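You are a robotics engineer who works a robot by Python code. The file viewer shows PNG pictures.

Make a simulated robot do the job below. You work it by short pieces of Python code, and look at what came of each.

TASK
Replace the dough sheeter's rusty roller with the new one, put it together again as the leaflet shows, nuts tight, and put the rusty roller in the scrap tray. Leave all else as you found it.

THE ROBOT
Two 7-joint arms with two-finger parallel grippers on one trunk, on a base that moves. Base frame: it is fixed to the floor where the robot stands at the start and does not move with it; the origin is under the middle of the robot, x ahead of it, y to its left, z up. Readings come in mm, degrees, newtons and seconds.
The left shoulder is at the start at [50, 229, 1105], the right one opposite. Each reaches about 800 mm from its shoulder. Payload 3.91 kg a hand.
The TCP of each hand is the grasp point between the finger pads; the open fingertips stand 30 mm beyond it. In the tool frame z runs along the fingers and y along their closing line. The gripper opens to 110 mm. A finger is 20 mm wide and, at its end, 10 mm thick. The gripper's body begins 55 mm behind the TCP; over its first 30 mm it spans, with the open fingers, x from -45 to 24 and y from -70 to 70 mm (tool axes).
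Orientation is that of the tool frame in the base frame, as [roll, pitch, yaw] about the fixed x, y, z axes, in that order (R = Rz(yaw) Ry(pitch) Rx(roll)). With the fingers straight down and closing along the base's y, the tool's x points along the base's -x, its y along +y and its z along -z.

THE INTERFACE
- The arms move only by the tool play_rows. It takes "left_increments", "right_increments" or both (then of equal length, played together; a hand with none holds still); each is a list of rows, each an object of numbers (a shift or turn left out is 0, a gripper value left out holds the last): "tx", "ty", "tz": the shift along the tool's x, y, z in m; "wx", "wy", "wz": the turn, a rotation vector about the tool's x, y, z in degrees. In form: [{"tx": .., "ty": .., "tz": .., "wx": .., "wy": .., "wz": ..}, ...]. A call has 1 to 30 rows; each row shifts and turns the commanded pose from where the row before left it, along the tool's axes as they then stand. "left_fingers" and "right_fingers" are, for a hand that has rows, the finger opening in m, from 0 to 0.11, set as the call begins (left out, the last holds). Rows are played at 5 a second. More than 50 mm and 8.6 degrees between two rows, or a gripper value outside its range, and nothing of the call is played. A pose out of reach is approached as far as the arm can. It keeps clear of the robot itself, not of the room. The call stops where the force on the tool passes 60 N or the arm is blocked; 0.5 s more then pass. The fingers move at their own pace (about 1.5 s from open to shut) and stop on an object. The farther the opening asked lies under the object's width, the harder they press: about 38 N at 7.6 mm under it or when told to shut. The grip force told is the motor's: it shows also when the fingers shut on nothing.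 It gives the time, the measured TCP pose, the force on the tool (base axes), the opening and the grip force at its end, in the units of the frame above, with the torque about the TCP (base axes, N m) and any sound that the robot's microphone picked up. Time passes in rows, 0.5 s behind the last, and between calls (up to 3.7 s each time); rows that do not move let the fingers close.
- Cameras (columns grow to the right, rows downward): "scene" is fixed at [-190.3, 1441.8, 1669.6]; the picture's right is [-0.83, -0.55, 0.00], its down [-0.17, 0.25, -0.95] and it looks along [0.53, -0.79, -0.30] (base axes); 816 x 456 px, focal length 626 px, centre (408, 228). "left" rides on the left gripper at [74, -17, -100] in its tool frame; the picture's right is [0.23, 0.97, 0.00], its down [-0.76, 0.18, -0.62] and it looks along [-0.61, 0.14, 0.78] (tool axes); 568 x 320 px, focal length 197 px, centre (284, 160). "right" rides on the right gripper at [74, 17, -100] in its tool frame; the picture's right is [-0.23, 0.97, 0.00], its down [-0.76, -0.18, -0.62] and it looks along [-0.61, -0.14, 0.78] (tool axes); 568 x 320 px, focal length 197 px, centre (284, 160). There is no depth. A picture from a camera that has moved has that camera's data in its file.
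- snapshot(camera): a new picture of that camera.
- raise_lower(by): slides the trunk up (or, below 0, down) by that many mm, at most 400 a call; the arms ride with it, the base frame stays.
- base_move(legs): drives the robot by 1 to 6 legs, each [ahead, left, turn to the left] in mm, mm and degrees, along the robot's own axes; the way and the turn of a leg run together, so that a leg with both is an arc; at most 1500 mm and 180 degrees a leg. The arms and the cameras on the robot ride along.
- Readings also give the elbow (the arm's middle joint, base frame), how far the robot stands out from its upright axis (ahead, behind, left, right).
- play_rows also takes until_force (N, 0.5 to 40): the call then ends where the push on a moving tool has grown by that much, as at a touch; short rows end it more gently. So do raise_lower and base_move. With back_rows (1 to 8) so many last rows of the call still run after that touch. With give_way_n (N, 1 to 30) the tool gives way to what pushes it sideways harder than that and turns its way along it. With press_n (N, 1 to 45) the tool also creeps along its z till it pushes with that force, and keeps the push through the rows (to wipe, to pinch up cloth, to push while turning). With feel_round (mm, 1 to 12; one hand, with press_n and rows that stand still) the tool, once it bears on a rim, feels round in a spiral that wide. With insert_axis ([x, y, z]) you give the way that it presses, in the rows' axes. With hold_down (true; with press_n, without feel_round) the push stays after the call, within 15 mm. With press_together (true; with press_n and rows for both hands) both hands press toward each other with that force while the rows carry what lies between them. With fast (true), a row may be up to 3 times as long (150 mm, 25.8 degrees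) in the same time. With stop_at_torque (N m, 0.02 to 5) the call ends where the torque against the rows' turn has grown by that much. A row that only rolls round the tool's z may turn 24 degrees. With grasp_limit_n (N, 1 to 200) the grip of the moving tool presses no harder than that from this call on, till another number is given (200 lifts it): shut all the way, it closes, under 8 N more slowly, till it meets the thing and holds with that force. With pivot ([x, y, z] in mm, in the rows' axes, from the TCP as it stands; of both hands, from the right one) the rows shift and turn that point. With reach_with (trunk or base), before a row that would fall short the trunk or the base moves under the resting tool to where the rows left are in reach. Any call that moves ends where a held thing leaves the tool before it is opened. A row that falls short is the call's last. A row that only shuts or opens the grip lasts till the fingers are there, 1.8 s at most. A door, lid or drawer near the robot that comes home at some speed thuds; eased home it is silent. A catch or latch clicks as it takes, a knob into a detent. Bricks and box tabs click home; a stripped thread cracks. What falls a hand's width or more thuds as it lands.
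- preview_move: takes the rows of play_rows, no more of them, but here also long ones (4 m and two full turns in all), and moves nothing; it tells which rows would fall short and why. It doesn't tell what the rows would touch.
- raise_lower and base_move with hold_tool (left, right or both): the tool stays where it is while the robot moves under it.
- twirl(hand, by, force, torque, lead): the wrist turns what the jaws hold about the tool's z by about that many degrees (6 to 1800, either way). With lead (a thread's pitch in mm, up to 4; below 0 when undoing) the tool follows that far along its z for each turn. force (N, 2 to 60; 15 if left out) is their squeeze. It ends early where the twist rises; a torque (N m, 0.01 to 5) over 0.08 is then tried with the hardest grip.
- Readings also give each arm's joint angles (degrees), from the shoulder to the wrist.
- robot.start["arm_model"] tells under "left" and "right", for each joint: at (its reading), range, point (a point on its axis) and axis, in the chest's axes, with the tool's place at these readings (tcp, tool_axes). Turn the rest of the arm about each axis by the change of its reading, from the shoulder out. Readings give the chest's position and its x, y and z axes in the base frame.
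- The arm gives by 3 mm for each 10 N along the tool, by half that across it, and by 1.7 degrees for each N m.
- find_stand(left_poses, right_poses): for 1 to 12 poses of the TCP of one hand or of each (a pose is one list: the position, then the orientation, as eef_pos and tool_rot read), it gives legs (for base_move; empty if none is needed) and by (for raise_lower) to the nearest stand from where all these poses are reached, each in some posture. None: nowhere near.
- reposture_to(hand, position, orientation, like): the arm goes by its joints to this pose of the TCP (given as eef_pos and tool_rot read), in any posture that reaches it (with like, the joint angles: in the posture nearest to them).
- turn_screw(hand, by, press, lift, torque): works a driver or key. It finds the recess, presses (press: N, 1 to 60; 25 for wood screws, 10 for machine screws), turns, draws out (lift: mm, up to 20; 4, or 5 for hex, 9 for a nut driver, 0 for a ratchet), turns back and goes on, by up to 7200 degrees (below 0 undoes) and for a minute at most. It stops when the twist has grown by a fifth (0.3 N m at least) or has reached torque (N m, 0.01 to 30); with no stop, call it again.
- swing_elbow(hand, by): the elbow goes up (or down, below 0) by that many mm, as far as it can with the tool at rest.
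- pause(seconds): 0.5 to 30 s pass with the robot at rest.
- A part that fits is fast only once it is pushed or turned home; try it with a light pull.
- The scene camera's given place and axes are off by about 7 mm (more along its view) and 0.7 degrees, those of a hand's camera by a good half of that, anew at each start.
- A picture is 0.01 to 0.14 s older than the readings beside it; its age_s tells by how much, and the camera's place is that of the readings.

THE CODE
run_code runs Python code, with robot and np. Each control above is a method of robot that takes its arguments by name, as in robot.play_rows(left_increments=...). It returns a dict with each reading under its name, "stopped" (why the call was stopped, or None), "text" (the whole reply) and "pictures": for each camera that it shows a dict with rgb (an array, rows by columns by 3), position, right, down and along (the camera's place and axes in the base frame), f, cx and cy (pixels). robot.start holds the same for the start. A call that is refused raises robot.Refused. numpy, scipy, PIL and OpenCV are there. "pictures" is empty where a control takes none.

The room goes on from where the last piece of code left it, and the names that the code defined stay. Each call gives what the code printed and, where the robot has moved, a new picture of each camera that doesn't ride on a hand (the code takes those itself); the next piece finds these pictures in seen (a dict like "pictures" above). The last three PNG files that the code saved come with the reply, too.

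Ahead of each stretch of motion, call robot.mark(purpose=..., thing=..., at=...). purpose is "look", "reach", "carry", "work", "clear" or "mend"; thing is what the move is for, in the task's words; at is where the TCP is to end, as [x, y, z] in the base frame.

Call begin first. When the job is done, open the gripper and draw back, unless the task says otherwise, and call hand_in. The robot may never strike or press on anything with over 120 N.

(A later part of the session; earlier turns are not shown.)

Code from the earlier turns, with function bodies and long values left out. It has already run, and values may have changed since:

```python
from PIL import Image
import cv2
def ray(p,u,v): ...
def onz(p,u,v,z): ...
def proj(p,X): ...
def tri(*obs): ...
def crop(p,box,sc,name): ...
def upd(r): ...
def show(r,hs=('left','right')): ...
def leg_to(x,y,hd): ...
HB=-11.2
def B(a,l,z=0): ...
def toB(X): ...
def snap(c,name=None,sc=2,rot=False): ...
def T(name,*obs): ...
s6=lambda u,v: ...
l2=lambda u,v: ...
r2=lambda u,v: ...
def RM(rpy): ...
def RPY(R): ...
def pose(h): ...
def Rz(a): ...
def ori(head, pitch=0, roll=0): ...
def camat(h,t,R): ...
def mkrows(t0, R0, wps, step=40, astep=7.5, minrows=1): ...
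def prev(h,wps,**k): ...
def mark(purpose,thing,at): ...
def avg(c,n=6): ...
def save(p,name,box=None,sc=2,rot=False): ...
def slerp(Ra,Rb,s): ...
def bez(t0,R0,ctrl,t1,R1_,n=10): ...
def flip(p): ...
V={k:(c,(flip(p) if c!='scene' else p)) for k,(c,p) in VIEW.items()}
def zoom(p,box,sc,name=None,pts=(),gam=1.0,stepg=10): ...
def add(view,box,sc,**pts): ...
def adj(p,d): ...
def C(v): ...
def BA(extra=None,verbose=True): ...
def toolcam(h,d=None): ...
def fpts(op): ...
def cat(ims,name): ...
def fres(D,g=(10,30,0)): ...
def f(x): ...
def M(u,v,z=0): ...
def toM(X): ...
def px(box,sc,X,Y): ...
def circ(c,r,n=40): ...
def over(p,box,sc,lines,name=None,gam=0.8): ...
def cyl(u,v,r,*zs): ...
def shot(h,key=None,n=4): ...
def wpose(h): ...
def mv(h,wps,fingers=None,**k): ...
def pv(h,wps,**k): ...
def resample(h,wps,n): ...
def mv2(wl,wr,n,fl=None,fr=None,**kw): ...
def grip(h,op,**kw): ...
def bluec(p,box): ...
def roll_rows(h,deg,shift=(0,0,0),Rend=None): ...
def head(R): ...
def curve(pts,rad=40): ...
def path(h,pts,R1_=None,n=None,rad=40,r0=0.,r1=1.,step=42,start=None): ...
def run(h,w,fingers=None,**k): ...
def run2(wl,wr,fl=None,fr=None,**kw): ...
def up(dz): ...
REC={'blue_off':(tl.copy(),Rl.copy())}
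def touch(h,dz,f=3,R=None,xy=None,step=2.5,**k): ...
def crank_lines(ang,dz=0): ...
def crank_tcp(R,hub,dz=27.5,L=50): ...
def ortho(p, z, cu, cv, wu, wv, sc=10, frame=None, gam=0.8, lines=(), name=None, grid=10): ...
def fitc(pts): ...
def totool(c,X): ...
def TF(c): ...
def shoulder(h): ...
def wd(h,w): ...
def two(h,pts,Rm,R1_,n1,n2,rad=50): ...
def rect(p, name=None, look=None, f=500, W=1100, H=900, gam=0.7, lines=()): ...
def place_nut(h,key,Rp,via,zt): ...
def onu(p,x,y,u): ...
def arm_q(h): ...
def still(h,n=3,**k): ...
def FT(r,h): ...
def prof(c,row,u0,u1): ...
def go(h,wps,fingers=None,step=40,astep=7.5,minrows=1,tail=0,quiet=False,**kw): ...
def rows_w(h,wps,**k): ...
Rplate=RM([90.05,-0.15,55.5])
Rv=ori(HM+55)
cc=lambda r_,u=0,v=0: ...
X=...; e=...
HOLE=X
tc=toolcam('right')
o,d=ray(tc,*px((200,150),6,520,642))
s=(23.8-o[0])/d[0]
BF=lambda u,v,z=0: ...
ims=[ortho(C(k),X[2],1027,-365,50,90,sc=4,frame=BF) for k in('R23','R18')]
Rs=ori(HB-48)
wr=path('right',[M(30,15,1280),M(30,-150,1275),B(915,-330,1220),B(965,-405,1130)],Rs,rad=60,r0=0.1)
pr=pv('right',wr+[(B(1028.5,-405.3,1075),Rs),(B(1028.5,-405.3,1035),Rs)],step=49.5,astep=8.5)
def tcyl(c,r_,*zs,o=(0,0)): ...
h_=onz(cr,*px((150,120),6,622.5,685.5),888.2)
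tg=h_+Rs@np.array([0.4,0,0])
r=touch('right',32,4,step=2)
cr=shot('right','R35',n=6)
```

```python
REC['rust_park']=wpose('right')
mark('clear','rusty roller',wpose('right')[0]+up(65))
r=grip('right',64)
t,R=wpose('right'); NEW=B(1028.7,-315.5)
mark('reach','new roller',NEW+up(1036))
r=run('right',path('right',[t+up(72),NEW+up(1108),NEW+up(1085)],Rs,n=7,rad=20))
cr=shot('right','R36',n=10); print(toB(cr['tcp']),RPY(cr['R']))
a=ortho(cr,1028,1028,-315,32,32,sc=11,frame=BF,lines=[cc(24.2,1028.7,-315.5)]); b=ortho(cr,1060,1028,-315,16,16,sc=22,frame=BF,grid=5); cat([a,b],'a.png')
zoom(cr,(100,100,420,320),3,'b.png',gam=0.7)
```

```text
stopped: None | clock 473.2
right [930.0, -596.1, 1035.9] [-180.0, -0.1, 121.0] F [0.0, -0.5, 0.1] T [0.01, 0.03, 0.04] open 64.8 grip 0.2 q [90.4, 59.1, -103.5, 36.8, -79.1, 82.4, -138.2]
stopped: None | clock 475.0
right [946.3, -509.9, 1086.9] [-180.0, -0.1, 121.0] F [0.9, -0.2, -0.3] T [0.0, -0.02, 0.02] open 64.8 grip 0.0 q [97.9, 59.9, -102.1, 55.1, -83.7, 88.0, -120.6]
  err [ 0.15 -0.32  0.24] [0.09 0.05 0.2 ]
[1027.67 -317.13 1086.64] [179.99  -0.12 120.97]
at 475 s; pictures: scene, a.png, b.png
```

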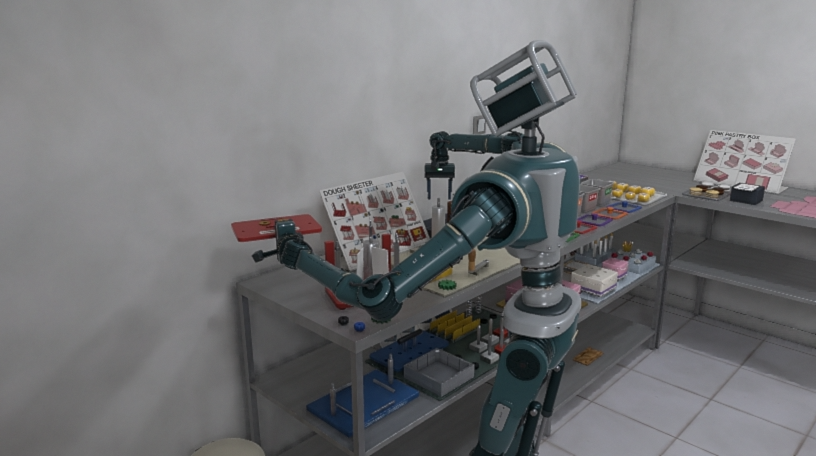

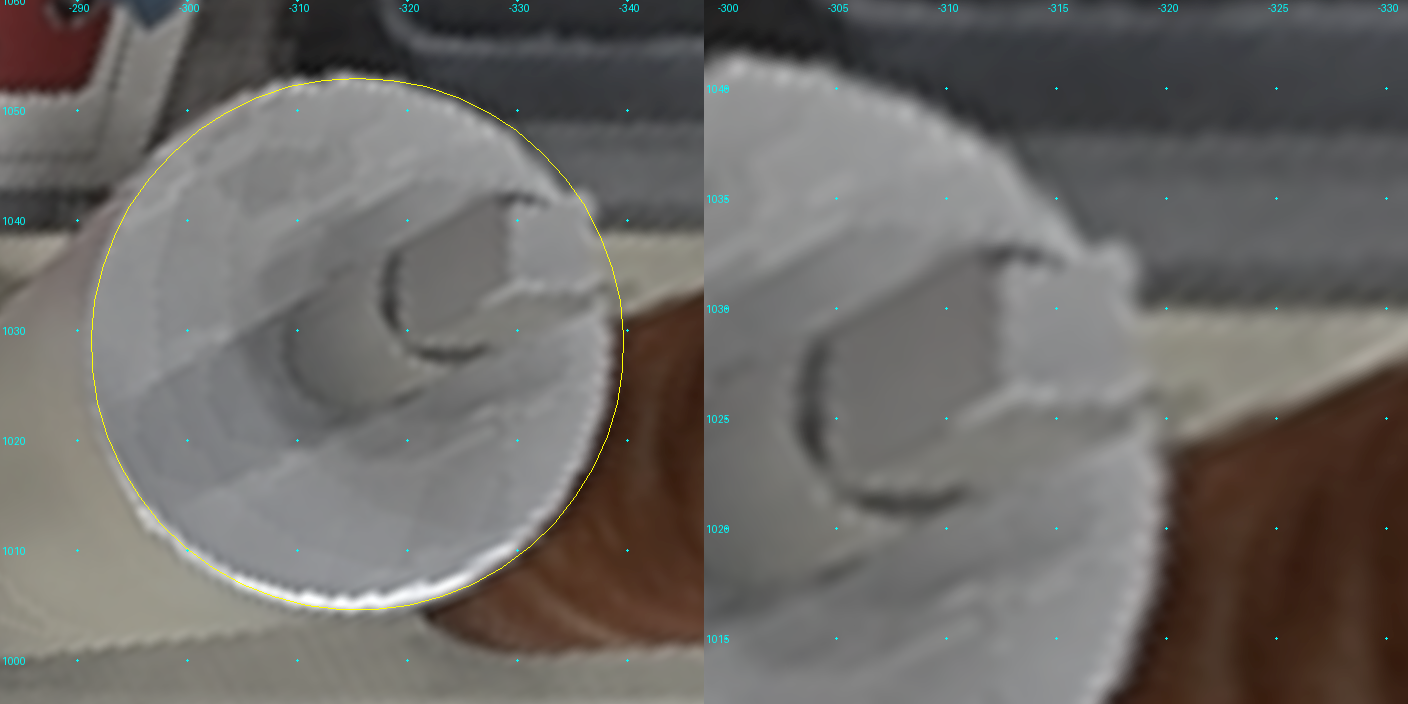

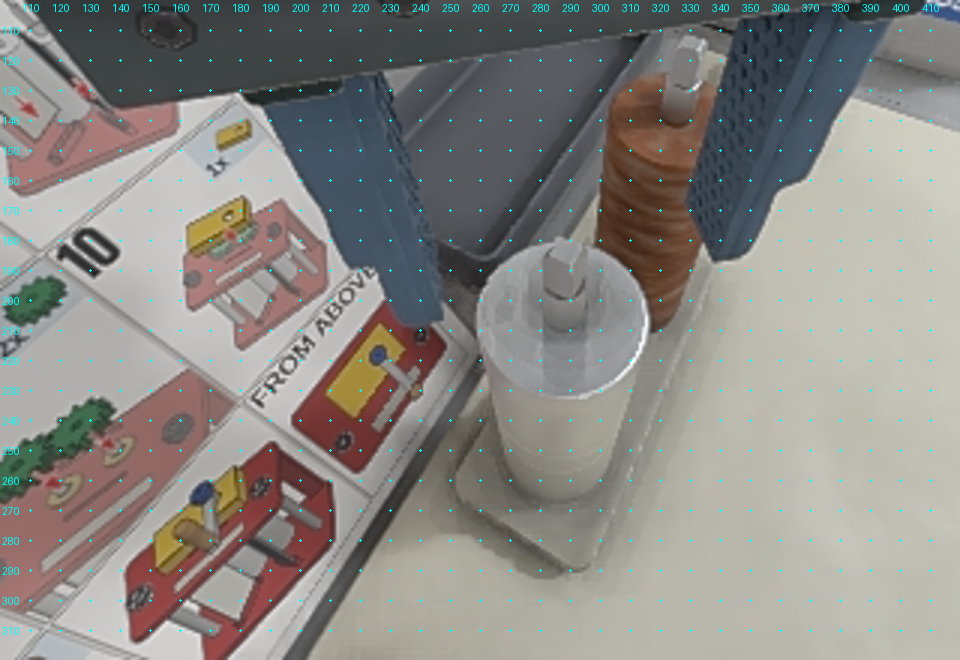

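```python
tg=B(1028.9,-315.0,1037)
r=run('right',path('right',[tg],Rs,n=4))
cr=shot('right','R37',n=6); a=ortho(cr,9,0,0,40,40,sc=8,frame=TF(cr),lines=[cc(24.2),cc(6)])
r=grip('right',0); print(FT(r,'right'))
cr=shot('right','R38',n=6)
t,R=wpose('right')
mark('carry','new roller',M(44.3,26.2,1037))
r=mv('right',[(t+up(28),R)],step=4,tail=2,until_force=25); print(FT(r,'right'))
cr=shot('right','R39',n=8); print(toB(cr['tcp']),RPY(cr['R']))
b=over(cr,(230,120,350,270),5,tcyl(cr,24.2,9,147,o=(-0.3,0)),gam=0.8); cat([a,b],'a.png')
```

```text
stopped: None | clock 476.2
right [946.6, -508.4, 1036.9] [179.7, -0.2, 120.5] F [0.1, 0.0, -0.2] T [0.01, -0.02, 0.0] open 64.8 grip 0.0 q [91.8, 59.5, -102.0, 54.6, -82.8, 81.7, -120.2]
  err [-1.32 -0.36 -0.36] [ 0.32 -0.16 -0.3 ]
stopped: None | clock 477.9
right [947.2, -509.1, 1037.0] [179.8, 0.0, 120.6] F [0.7, -0.9, 0.0] T [0.03, -0.02, 0.0] open 49.4 grip 37.8 q [91.8, 59.4, -102.1, 54.7, -83.1, 81.8, -119.9]
(array([ 0.46, -0.44,  0.07]), array([0.04, 0.  , 0.  ]))
stopped: None | clock 480.1
right [949.1, -509.1, 1065.5] [179.7, 0.0, 120.6] F [-0.5, -0.2, -7.1] T [-0.02, 0.03, 0.04] open 49.4 grip 37.8 q [94.9, 59.8, -101.2, 55.1, -83.9, 85.5, -119.9]
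  err [1.9 0.  0.5] [ 0.05 -0.09  0.  ]
(array([-0.21, -0.35, -8.27]), array([-0.03,  0.01,  0.04]))
[1029.72 -315.06 1064.46] [179.78  -0.13 120.58]
at 480 s; pictures: scene, a.png
```

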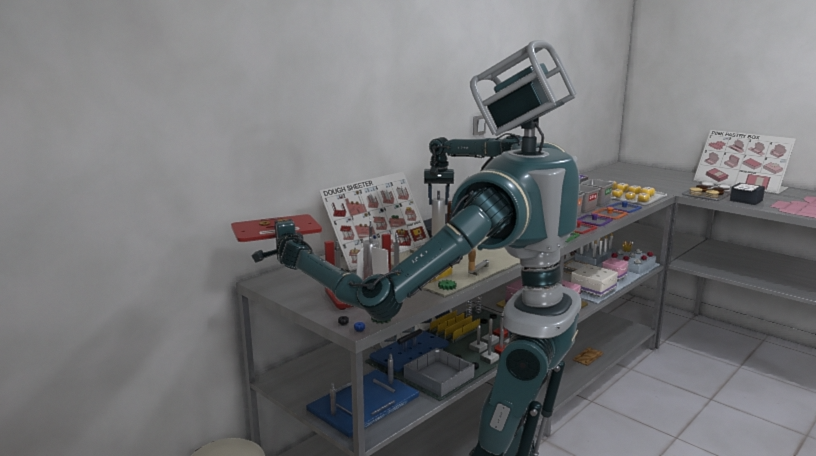

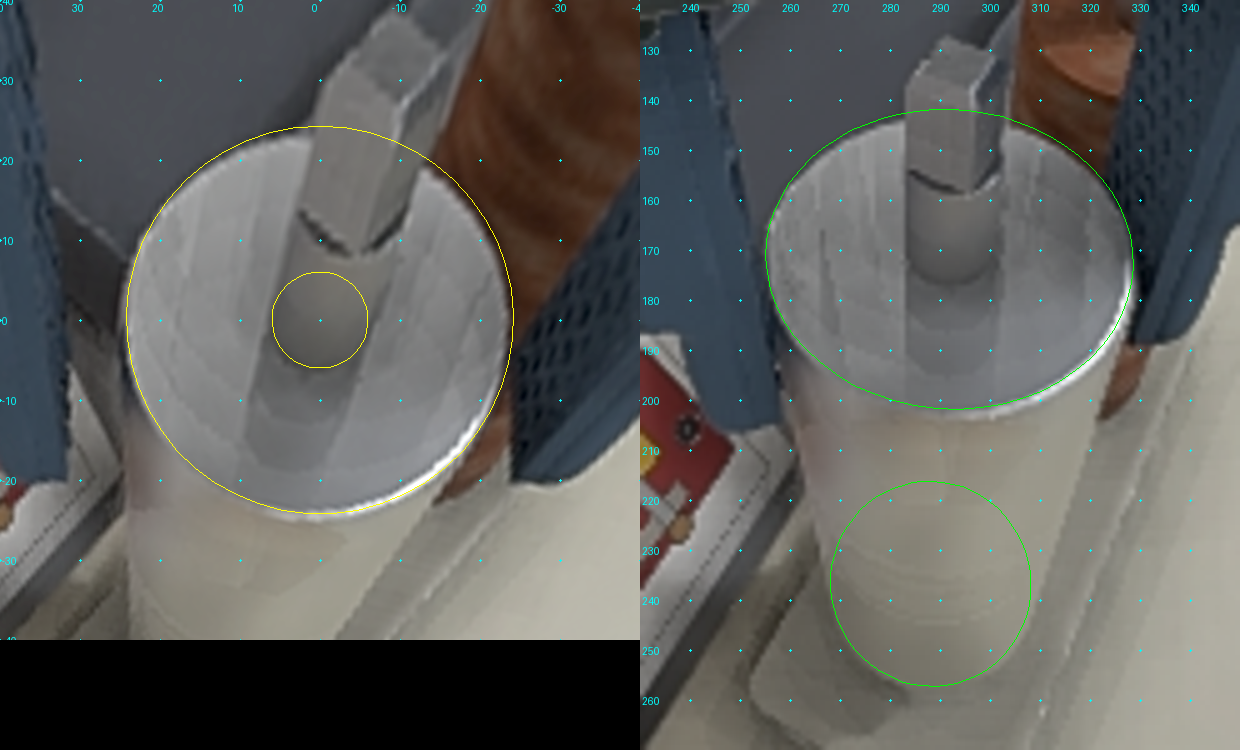

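```python
t,R=wpose('right')
wr=path('right',[t+up(45),B(930,-235,1235),M(35,-150,1278),M(34,22,1278),M(44,28,1222)],Rv,rad=45,r0=0.05,r1=0.9)
print(wd('right',wr))
for p_,_ in wr: print(toM(p_).round(),end=' ')
pr=pv('right',wr,step=49.5,astep=8.5); assert 'every' in pr['text']
r=run('right',wr)
cr=shot('right','R40',n=12); print(toM(cr['tcp']),RPY(cr['R']))
cat([over(C(k),(255,200,345,310),8,tcyl(C(k),24.2,147,o=(-0.3,0)),gam=0.7) for k in('R32','R40')],'a.png')
```

```text
[559, 546, 524, 503, 484, 468, 455, 447, 442, 440, 443, 452, 475, 505, 537, 569, 580, 578]
[ 332. -392. 1087.] [ 316. -388. 1124.] [ 289. -380. 1154.] [ 261. -372. 1183.] [ 232. -364. 1211.] [ 202. -346. 1233.] [ 175. -318. 1243.] [ 149. -286. 1250.] [ 123. -255. 1256.] [  97. -224. 1263.] [  71. -193. 1269.] [  47. -159. 1275.] [  36. -120. 1278.] [  35.  -79. 1278.] [  34.  -38. 1278.] [  35.    3. 1275.] [  40.   26. 1244.] [  44.   28. 1222.] 18 rows: every row is in reach
stopped: None | clock 484.8
right [949.4, 1.3, 1222.8] [-179.8, 0.0, -159.6] F [0.4, -0.3, -7.1] T [0.03, -0.01, 0.01] open 49.4 grip 37.9 q [107.1, 1.7, -93.4, 45.3, -76.1, 99.9, -150.3]
  err [-0.88  0.71 -0.24] [-0.19 -0.07 -0.  ]
[  43.62   27.85 1222.16] [-179.72   -0.1  -159.62]
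at 485 s; pictures: scene, a.png
```

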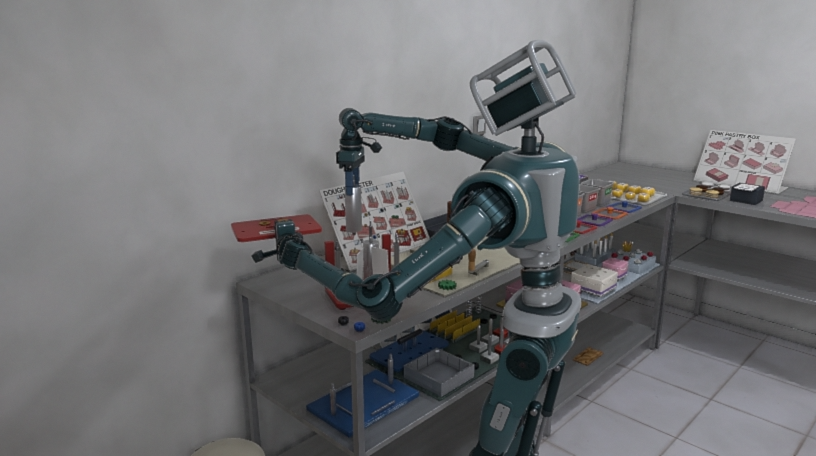

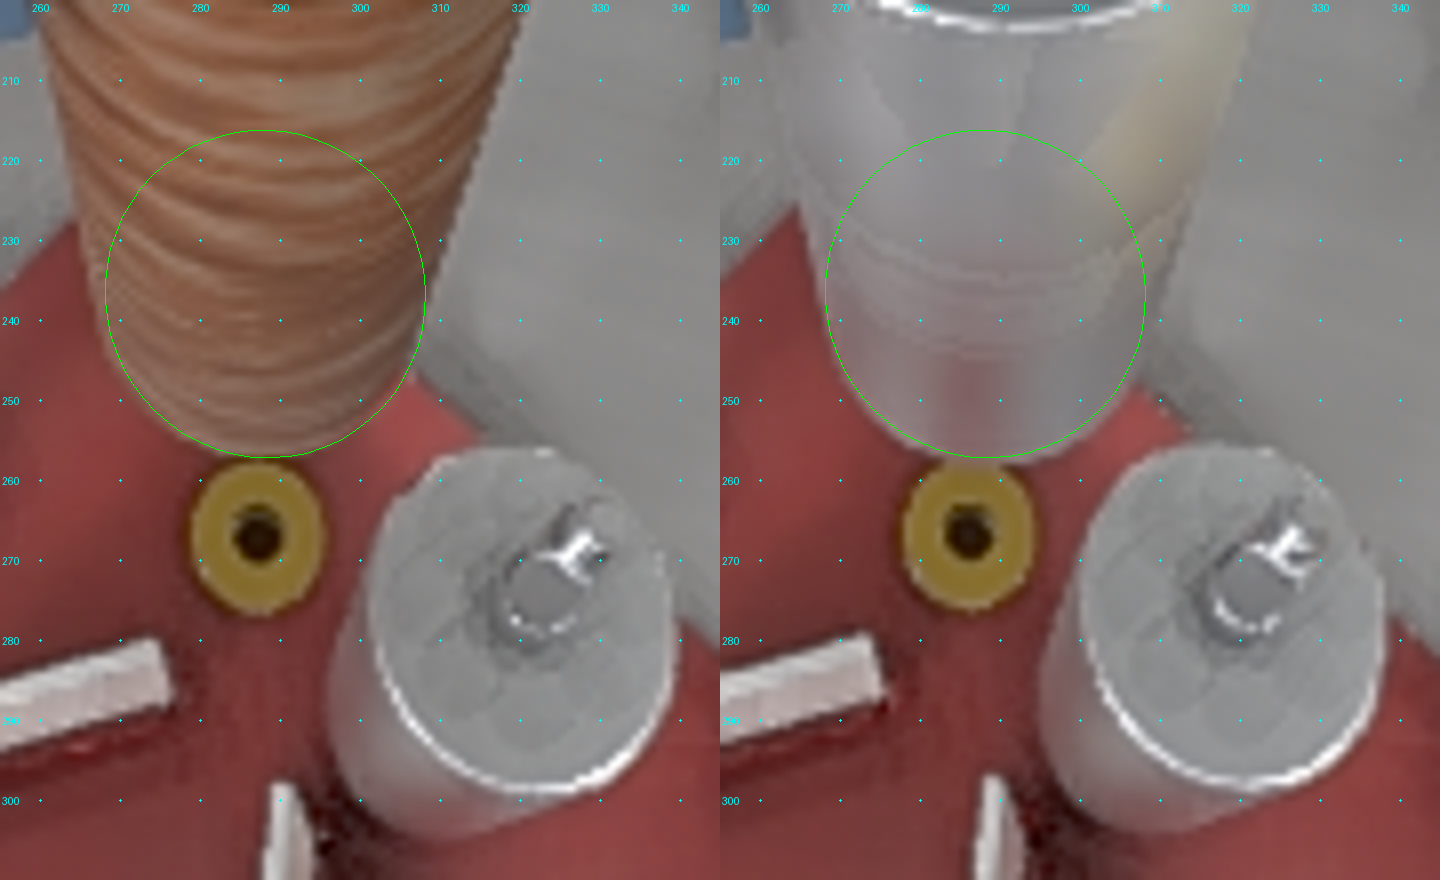

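```python
b_=onz(cr,286.1,266.5,888); print(toM(b_))
tg=b_-Rv@np.array([0.9,0,0]); tg[2]=1072
r=run('right',path('right',[tg+up(110),tg],Rv,n=8,rad=10),until_force=8) if False else run('right',path('right',[tg+up(110),tg],Rv,n=8,rad=10))
cr=shot('right','R41',n=10); print(toM(cr['tcp']),RPY(cr['R']),FT(r,'right'))
cat([zoom(C(k),(160,140,400,320),3,gam=0.7) for k in('R31','R41')],'a.png')
def shift(k0,k1,box):
    g=lambda k:cv2.GaussianBlur(cv2.cvtColor(V[k][1]['rgb'],cv2.COLOR_RGB2GRAY).astype(np.float32),(0,0),0.7)
    a,b=g(k0),g(k1); t_=a[box[1]:box[3],box[0]:box[2]]; m=12
    x0,y0=max(box[0]-m,0),max(box[1]-m,0); s=b[y0:box[3]+m,x0:box[2]+m]
    res=cv2.matchTemplate(s,t_,cv2.TM_CCOEFF_NORMED); _,mx,_,(i,j)=cv2.minMaxLoc(res)
    f=lambda l,c,r_:0.5*(l-r_)/(l-2*c+r_)
    dx=f(res[j,i-1],res[j,i],res[j,i+1]) if 0<i<res.shape[1]-1 else 0; dy=f(res[j-1,i],res[j,i],res[j+1,i]) if 0<j<res.shape[0]-1 else 0
    return np.array([x0+i+dx-box[0],y0+j+dy-box[1]]).round(2),round(mx,3)
for n,bx in dict(guide=(165,245,266,290),guideR=(284,274,303,305),stud=(168,150,205,195),roller=(310,225,390,290),gfoot=(210,280,235,296)).items(): print(n,shift('R31','R41',bx))
```

```text
[ 44.12  27.   888.  ]
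stopped: None | clock 487.0
right [949.5, 0.5, 1072.8] [179.8, -0.2, -159.6] F [-0.2, -0.3, -7.7] T [0.0, 0.0, 0.0] open 49.4 grip 38.0 q [93.6, 5.7, -98.1, 54.9, -82.5, 85.7, -145.9]
  err [-0.68 -0.13  0.16] [ 0.12  0.26 -0.  ]
[  44.05   27.1  1073.26] [ 179.81   -0.14 -159.55] (array([ 0.01, -0.36, -7.7 ]), array([0., 0., 0.]))
guide (array([ 1.32, -0.73], dtype=float32), 0.995)
guideR (array([ 1.03, -0.83], dtype=float32), 0.992)
stud (array([ 0.99, -0.14], dtype=float32), 0.992)
roller (array([ 0.69, -1.11], dtype=float32), 0.982)
gfoot (array([ 1.29, -0.69], dtype=float32), 0.991)
at 487 s; pictures: scene, a.png
```

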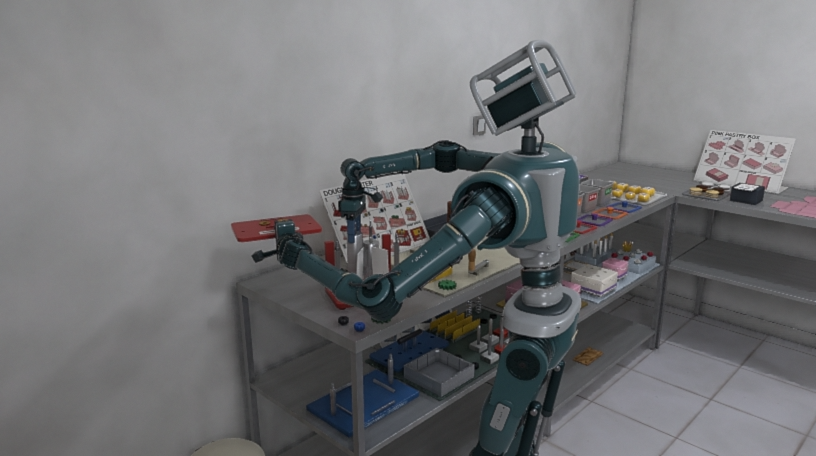

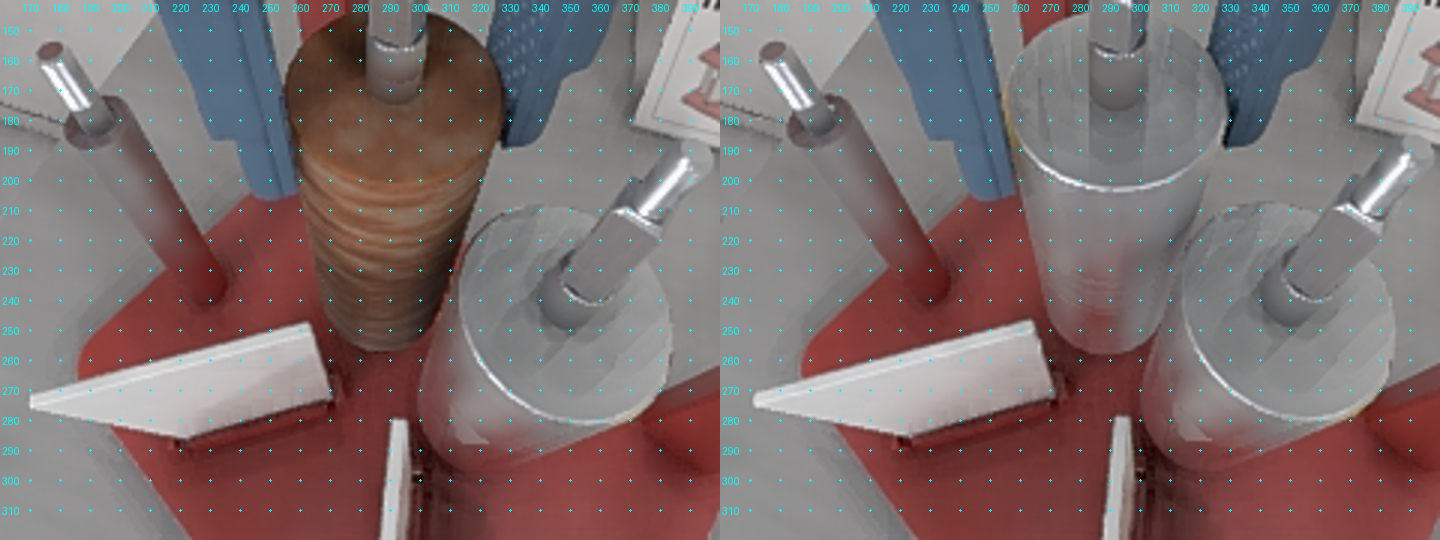

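```python
def rollerbot(c,o=(0.9,0),L=163): return toM(c['tcp']+c['R']@np.array([o[0],o[1],L]))
print('journal now',rollerbot(cr),'rusty R31',rollerbot(C('R31'),(-0.3,0)),'rusty seated',rollerbot(C('R30'),(-0.3,0)))
ims=[ortho(C(k),888,15,25,80,90,sc=4,gam=0.5) for k in('R40','R41','R30')]
cat([ims[0],ims[1]],'a.png')
def oshift(i0,i1,box,sc):
    g=lambda im:cv2.GaussianBlur(np.array(im)[...,0].astype(np.float32),(0,0),2)
    a,b=g(i0),g(i1);m=20; t_=a[box[1]:box[3],box[0]:box[2]]; s=b[box[1]-m:box[3]+m,box[0]-m:box[2]+m]
    res=cv2.matchTemplate(s,t_,cv2.TM_CCOEFF_NORMED); _,mx,_,(i,j)=cv2.minMaxLoc(res); return (-(j-m)/sc,-(i-m)/sc),round(mx,2)
ims[2].save('b.png')
```

```text
journal now [ 42.87  26.34 910.27] rusty R31 [ 43.25  26.39 908.48] rusty seated [ 45.14  25.92 874.54]
at 487 s; pictures: a.png, b.png
```

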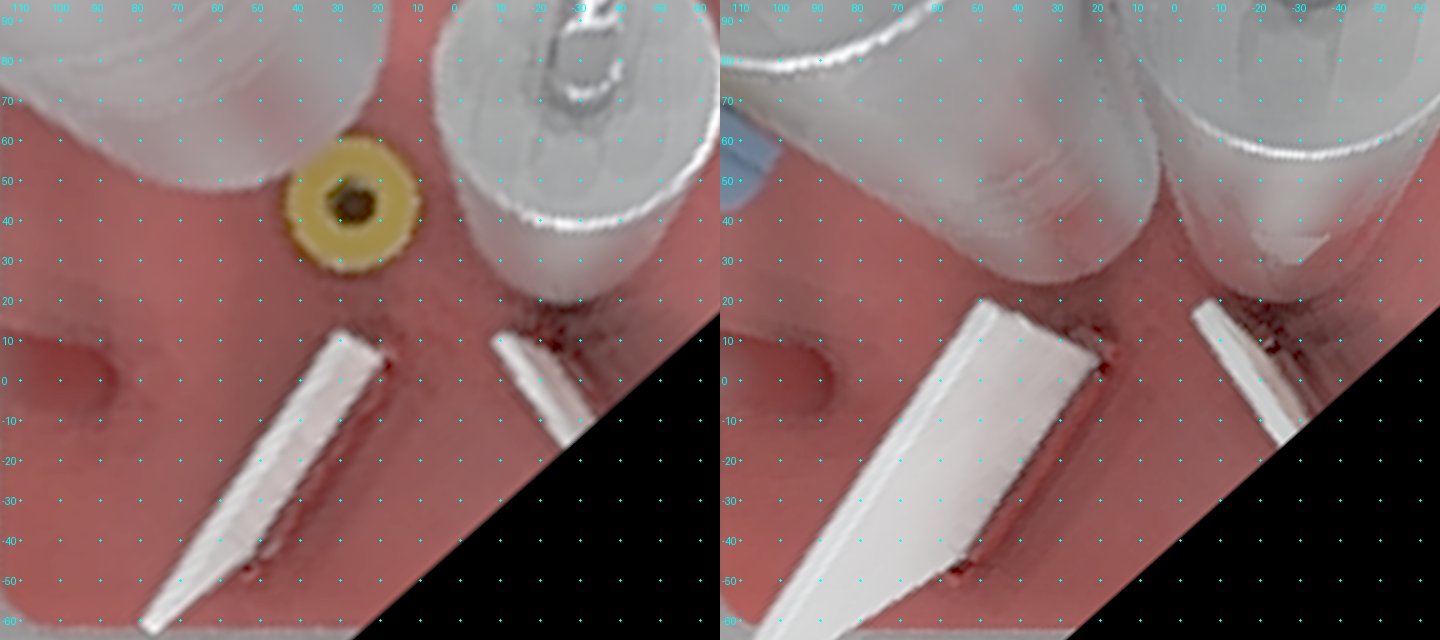

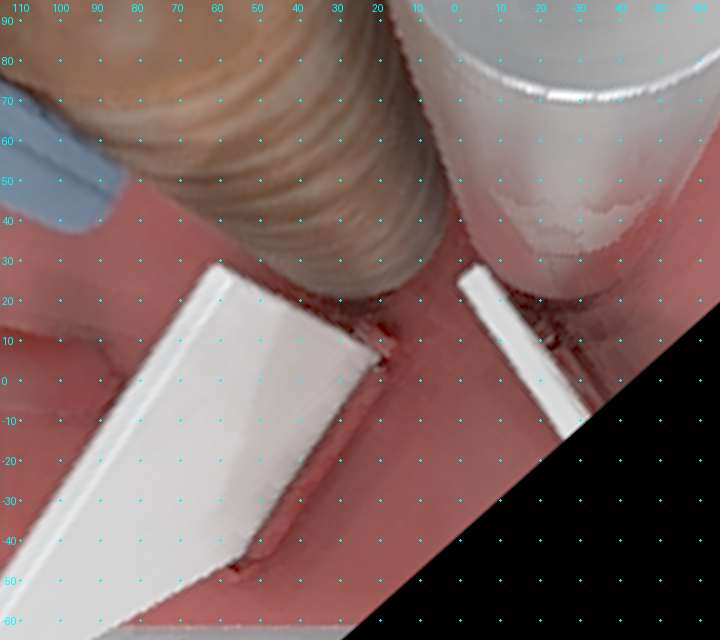

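```python
t,R=wpose('right'); d=M(1.3,0.5)-M(0,0)
r=mv('right',[(t+d+up(-12),R),(t+d+up(-42),R)],step=2.2,until_force=4)
print(FT(r,'right')); cr=shot('right','R42',n=8); print(toM(cr['tcp']),RPY(cr['R']))
cat([zoom(C(k),(160,110,420,320),3,gam=0.7) for k in('R30','R42')],'a.png')
```

```text
stopped: stopped in row 20 (right hand): the force on the tool changed by as much as was asked; the commanded pose now lies on the row's line, as far along as the tool got | clock 491.4
right [950.9, 1.6, 1037.4] [179.8, -0.2, -159.6] F [-0.5, 0.3, -6.0] T [0.05, 0.12, 0.0] open 49.4 grip 38.3 q [90.1, 4.9, -99.3, 53.2, -84.1, 82.6, -146.7]
  err [0.05 1.43 6.6 ] [0. 0. 0.]
(array([-0.58, -0.04, -6.  ]), array([-0.03,  0.13,  0.  ]))
[  44.33   27.94 1037.04] [ 179.72   -0.21 -159.46]
at 491 s; pictures: scene, a.png
```

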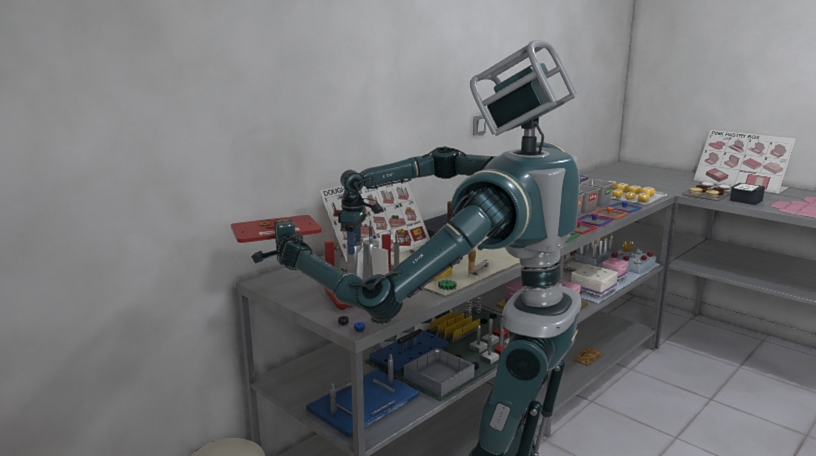

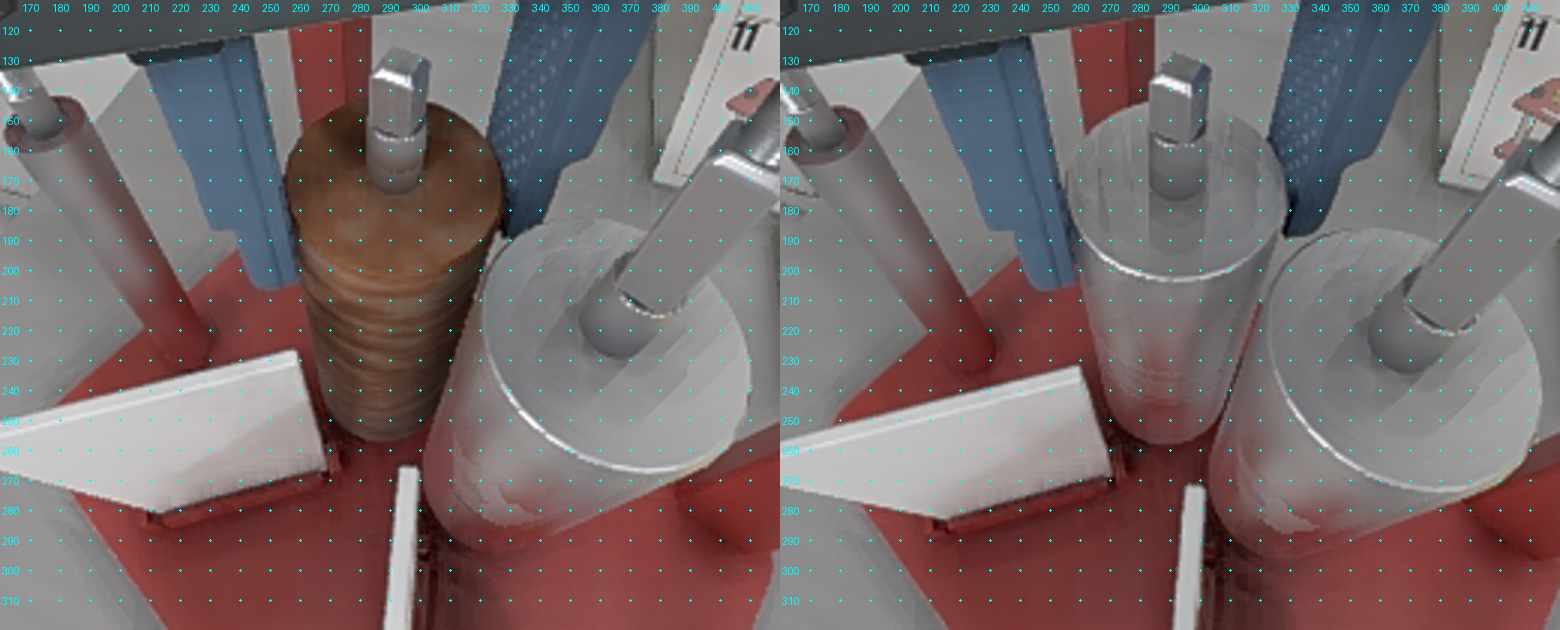

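```python
mark('clear','new roller',M(44,25,1150))
r=grip('right',62); print(FT(r,'right'))
t,R=wpose('right')
r=run('right',path('right',[t+up(60),M(44,24.5,1151)],Rv,n=5,rad=10))
cr=shot('right','R43',n=10); print(toM(cr['tcp']))
ims=[ortho(C(k),1028,44,0,36,60,sc=7,lines=[cc(24.2,44.2,24.7),cc(24.2,44.2,-27.7)]) for k in('R28','R43')]; cat(ims,'a.png')
ims=[ortho(C(k),1060,44,25,14,14,sc=24,grid=5) for k in('R28','R43')]; cat(ims,'b.png')
```

```text
stopped: None | clock 492.7
right [951.3, 1.0, 1036.8] [-179.8, -0.1, -159.7] F [0.3, -0.4, 0.1] T [0.02, -0.01, 0.01] open 62.4 grip 0.0 q [90.1, 4.6, -99.5, 52.8, -84.3, 82.8, -146.7]
(array([ 0.18,  0.1 , -0.88]), array([0.02, 0.  , 0.01]))
stopped: None | clock 494.1
right [947.2, -2.2, 1151.7] [179.9, 0.1, -159.6] F [0.3, -0.4, -0.5] T [0.0, -0.01, 0.02] open 62.4 grip 0.0 q [100.3, 5.7, -94.3, 53.9, -79.7, 93.1, -146.5]
  err [-1.47 -1.16  0.34] [ 0.13 -0.06  0.  ]
[  43.69   24.23 1151.86]
at 494 s; pictures: scene, a.png, b.png
```

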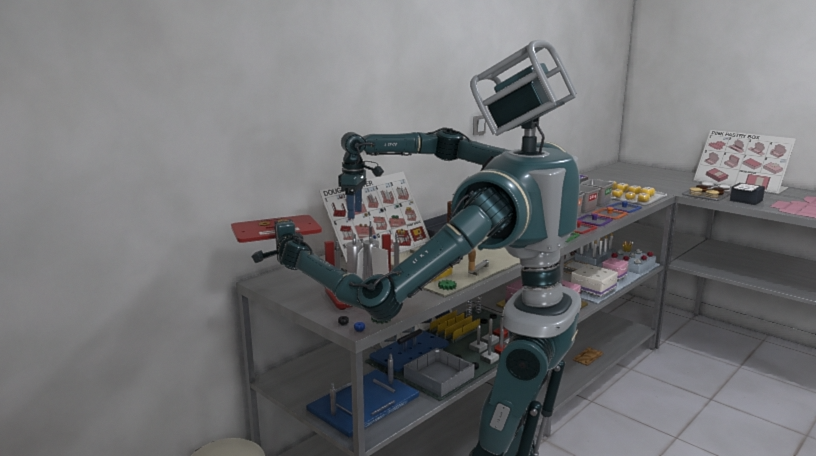

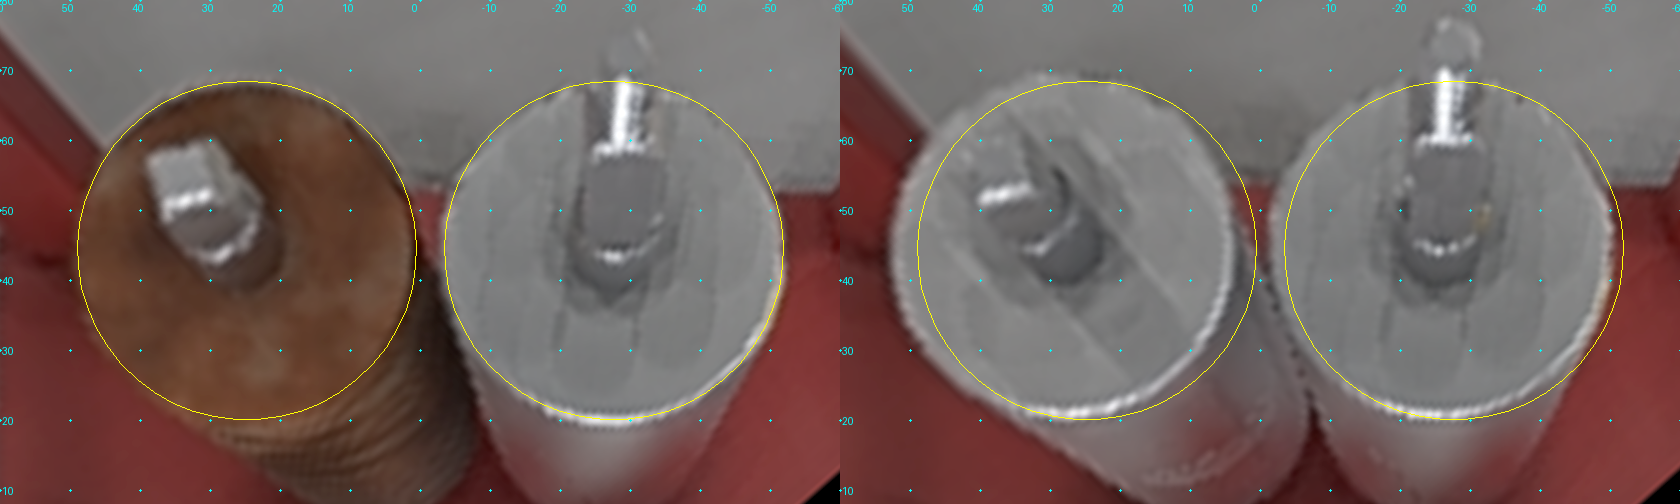

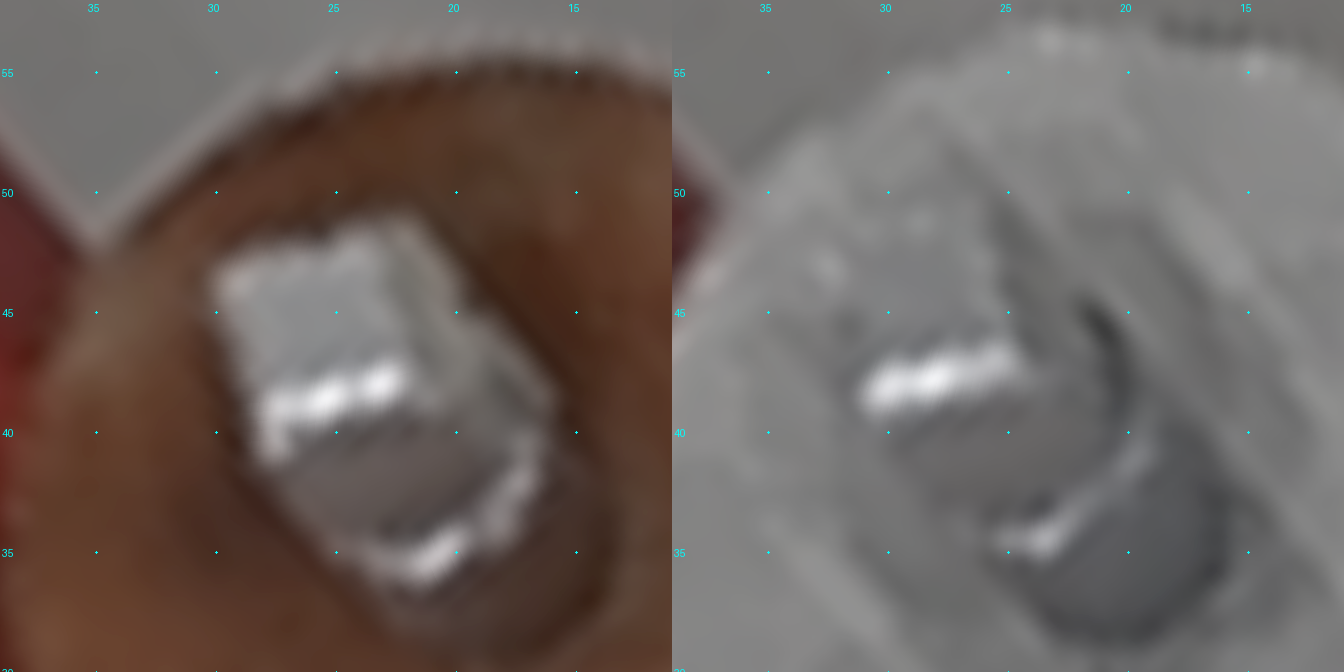

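```python
def cen(p,z,cu,cv,w,fn,sc=8,frame=None):
    im=np.array(ortho(p,z,cu,cv,w,w,sc=sc,frame=frame,gam=1,grid=10000)).astype(float); m=fn(im).astype(np.uint8)
    m[:14]=0; m[:,:2]=0
    n,lab,st,_=cv2.connectedComponentsWithStats(m); k=1+np.argmax(st[1:,4]); mm=(lab==k).astype(np.uint8)
    cn,_=cv2.findContours(mm,cv2.RETR_EXTERNAL,cv2.CHAIN_APPROX_NONE); h=cv2.convexHull(cn[0]); mo=cv2.moments(h)
    x,y=mo['m10']/mo['m00']+.5,mo['m01']/mo['m00']+.5
    return np.array([cu+w-y/sc,cv+w-x/sc,2*np.sqrt(mo['m00']/np.pi)/sc]).round(2)
yel=lambda a:(a[...,1]>0.6*a[...,0])&(a[...,2]<0.62*a[...,1])
drk=lambda a:a[...,0]<85
for k,dz in(('R24',0),('R26',36.8),('R27',81)):
    c=C(k); print(k,[cen(c,1045.5+dz,45,v,24,yel) for v in(26,-27)], [cen(c,1042+dz,0,v,12,drk) for v in(94.7,-94.7)] if dz else '')
print('L26',cen(C('L26'),1046,45,26,24,yel),'L24',cen(C('L24'),1046,45,26,24,yel),'L19',cen(C('L19'),1046,45,-27,24,yel))
ims=[ortho(C(k),z,25,0,50,112,sc=5) for k,z in(('R24',1044.5),('R26',1081))]
o=Image.new('RGB',(1120,1000)); o.paste(ims[0],(0,0)); o.paste(ims[1],(0,500)); o.save('a.png')
ims=[ortho(C(k),1061.3,0,95,12,12,sc=20,grid=5) for k in('R28','R43')]+[ortho(C(k),1029.7,90,v,14,18,sc=10,grid=5) for k in('R43',) for v in(94,-94)]; cat(ims,'b.png')
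```

```text
R24 [array([55.9 , 26.51, 17.69]), array([ 46.19, -26.56,  31.29])] 
R26 [array([45.73, 26.93, 32.12]), array([ 45.4 , -26.62,  31.71])] [array([ 1.19, 94.68,  8.16]), array([ -0.18, -95.7 ,   8.63])]
R27 [array([44.55, 25.  , 32.15]), array([ 44.79, -28.09,  31.87])] [array([-0.88, 94.58, 25.8 ]), array([ -0.01, -97.41,   8.73])]
L26 [42.89 28.88 28.54] L24 [44.45 27.31 31.76] L19 [ 45.69 -26.93  34.84]
at 494 s; pictures: a.png, b.png
```

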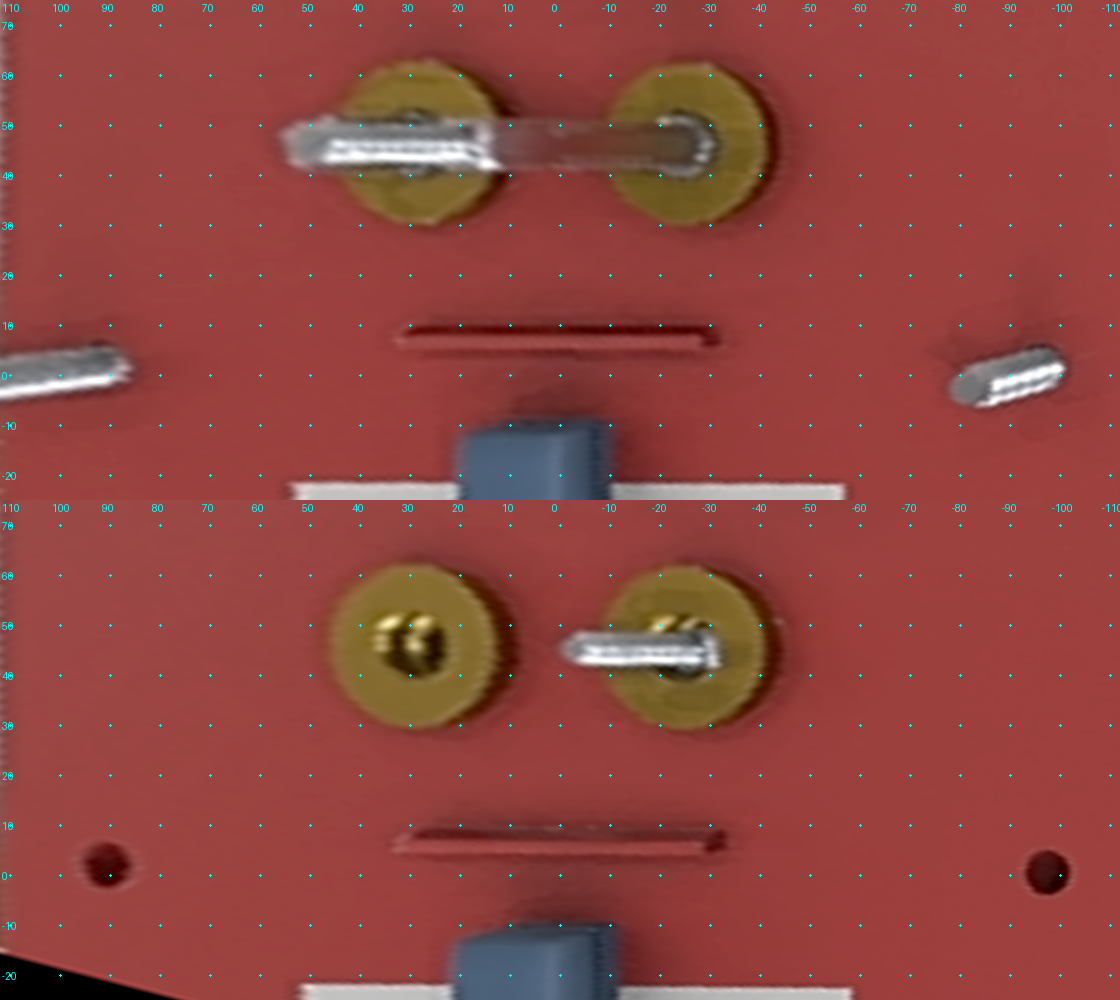

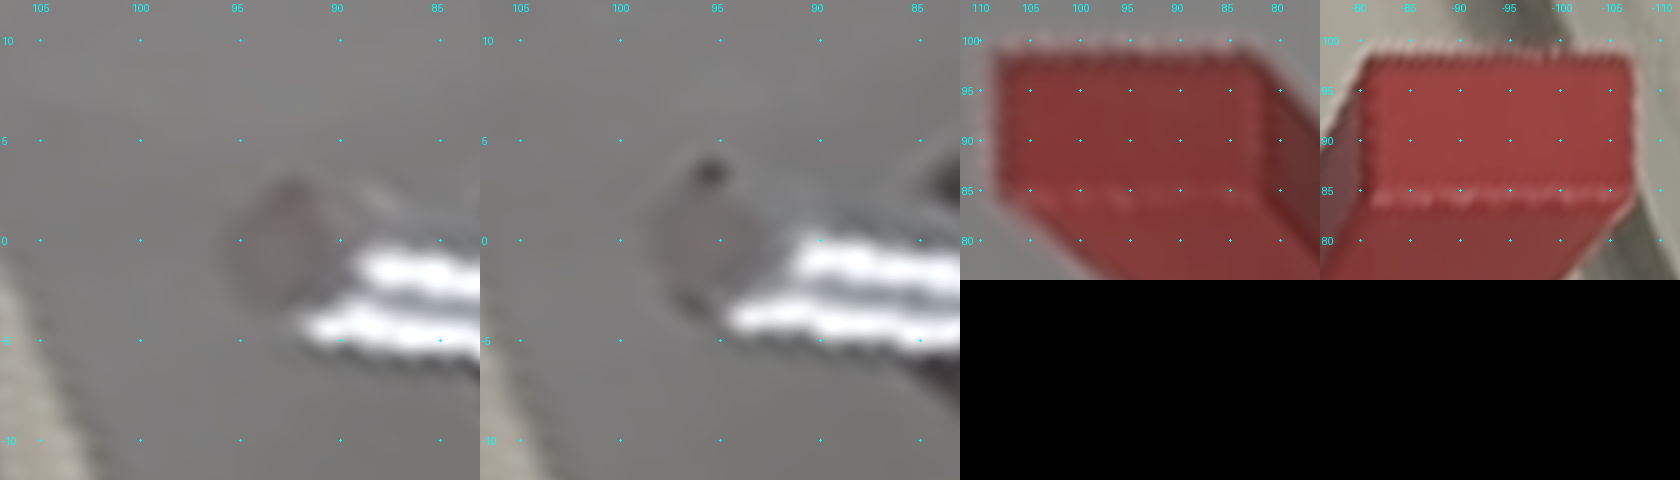

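```python
cl=shot('left'); print(toM(cl['tcp']),RPY(cl['R']))
wl=path('left',[M(-40.3,0.0,1118)],Rplate,n=10)
wr=path('right',[M(55,-10,1187),M(78,-88,1187)],Rv,n=5,rad=20)
mark('carry','top plate',M(-40,0,1036))
r=run2([wpose('left')]*1+wl,wr); print(FT(r,'left'))
cl=shot('left','L36',n=10); cr=shot('right','R44',n=10); print(toM(cl['tcp']),RPY(cl['R']),toM(cr['tcp']))
q=rect(cl,'b.png',M(20,0,1060),f=800,W=1100,H=700)
zoom(cr,(100,100,420,320),4,'a.png')
```

```text
[ -41.01  271.19 1116.64] [90.3   0.13 55.81]
stopped: None | clock 496.8
left [863.6, 24.6, 1120.2] [90.4, -0.3, 55.3] F [0.0, -0.2, -11.8] T [0.43, 0.59, -0.03] open 11.9 grip 38.7 q [69.6, 40.9, -96.8, 118.9, -34.5, -41.2, 14.3]
right [913.1, -114.6, 1187.5] [179.9, 0.0, -159.6] F [-0.4, 0.4, 0.6] T [0.01, 0.02, 0.02] open 62.4 grip 0.0 q [105.2, 28.3, -93.5, 79.2, -77.5, 96.0, -143.4]
(array([  0.11,  -0.16, -11.8 ]), array([ 0.02,  0.73, -0.03]))
[ -41.26   -1.37 1118.67] [90.34 -0.19 55.2 ] [  80.05  -88.41 1186.53]
at 497 s; pictures: scene, b.png, a.png
```

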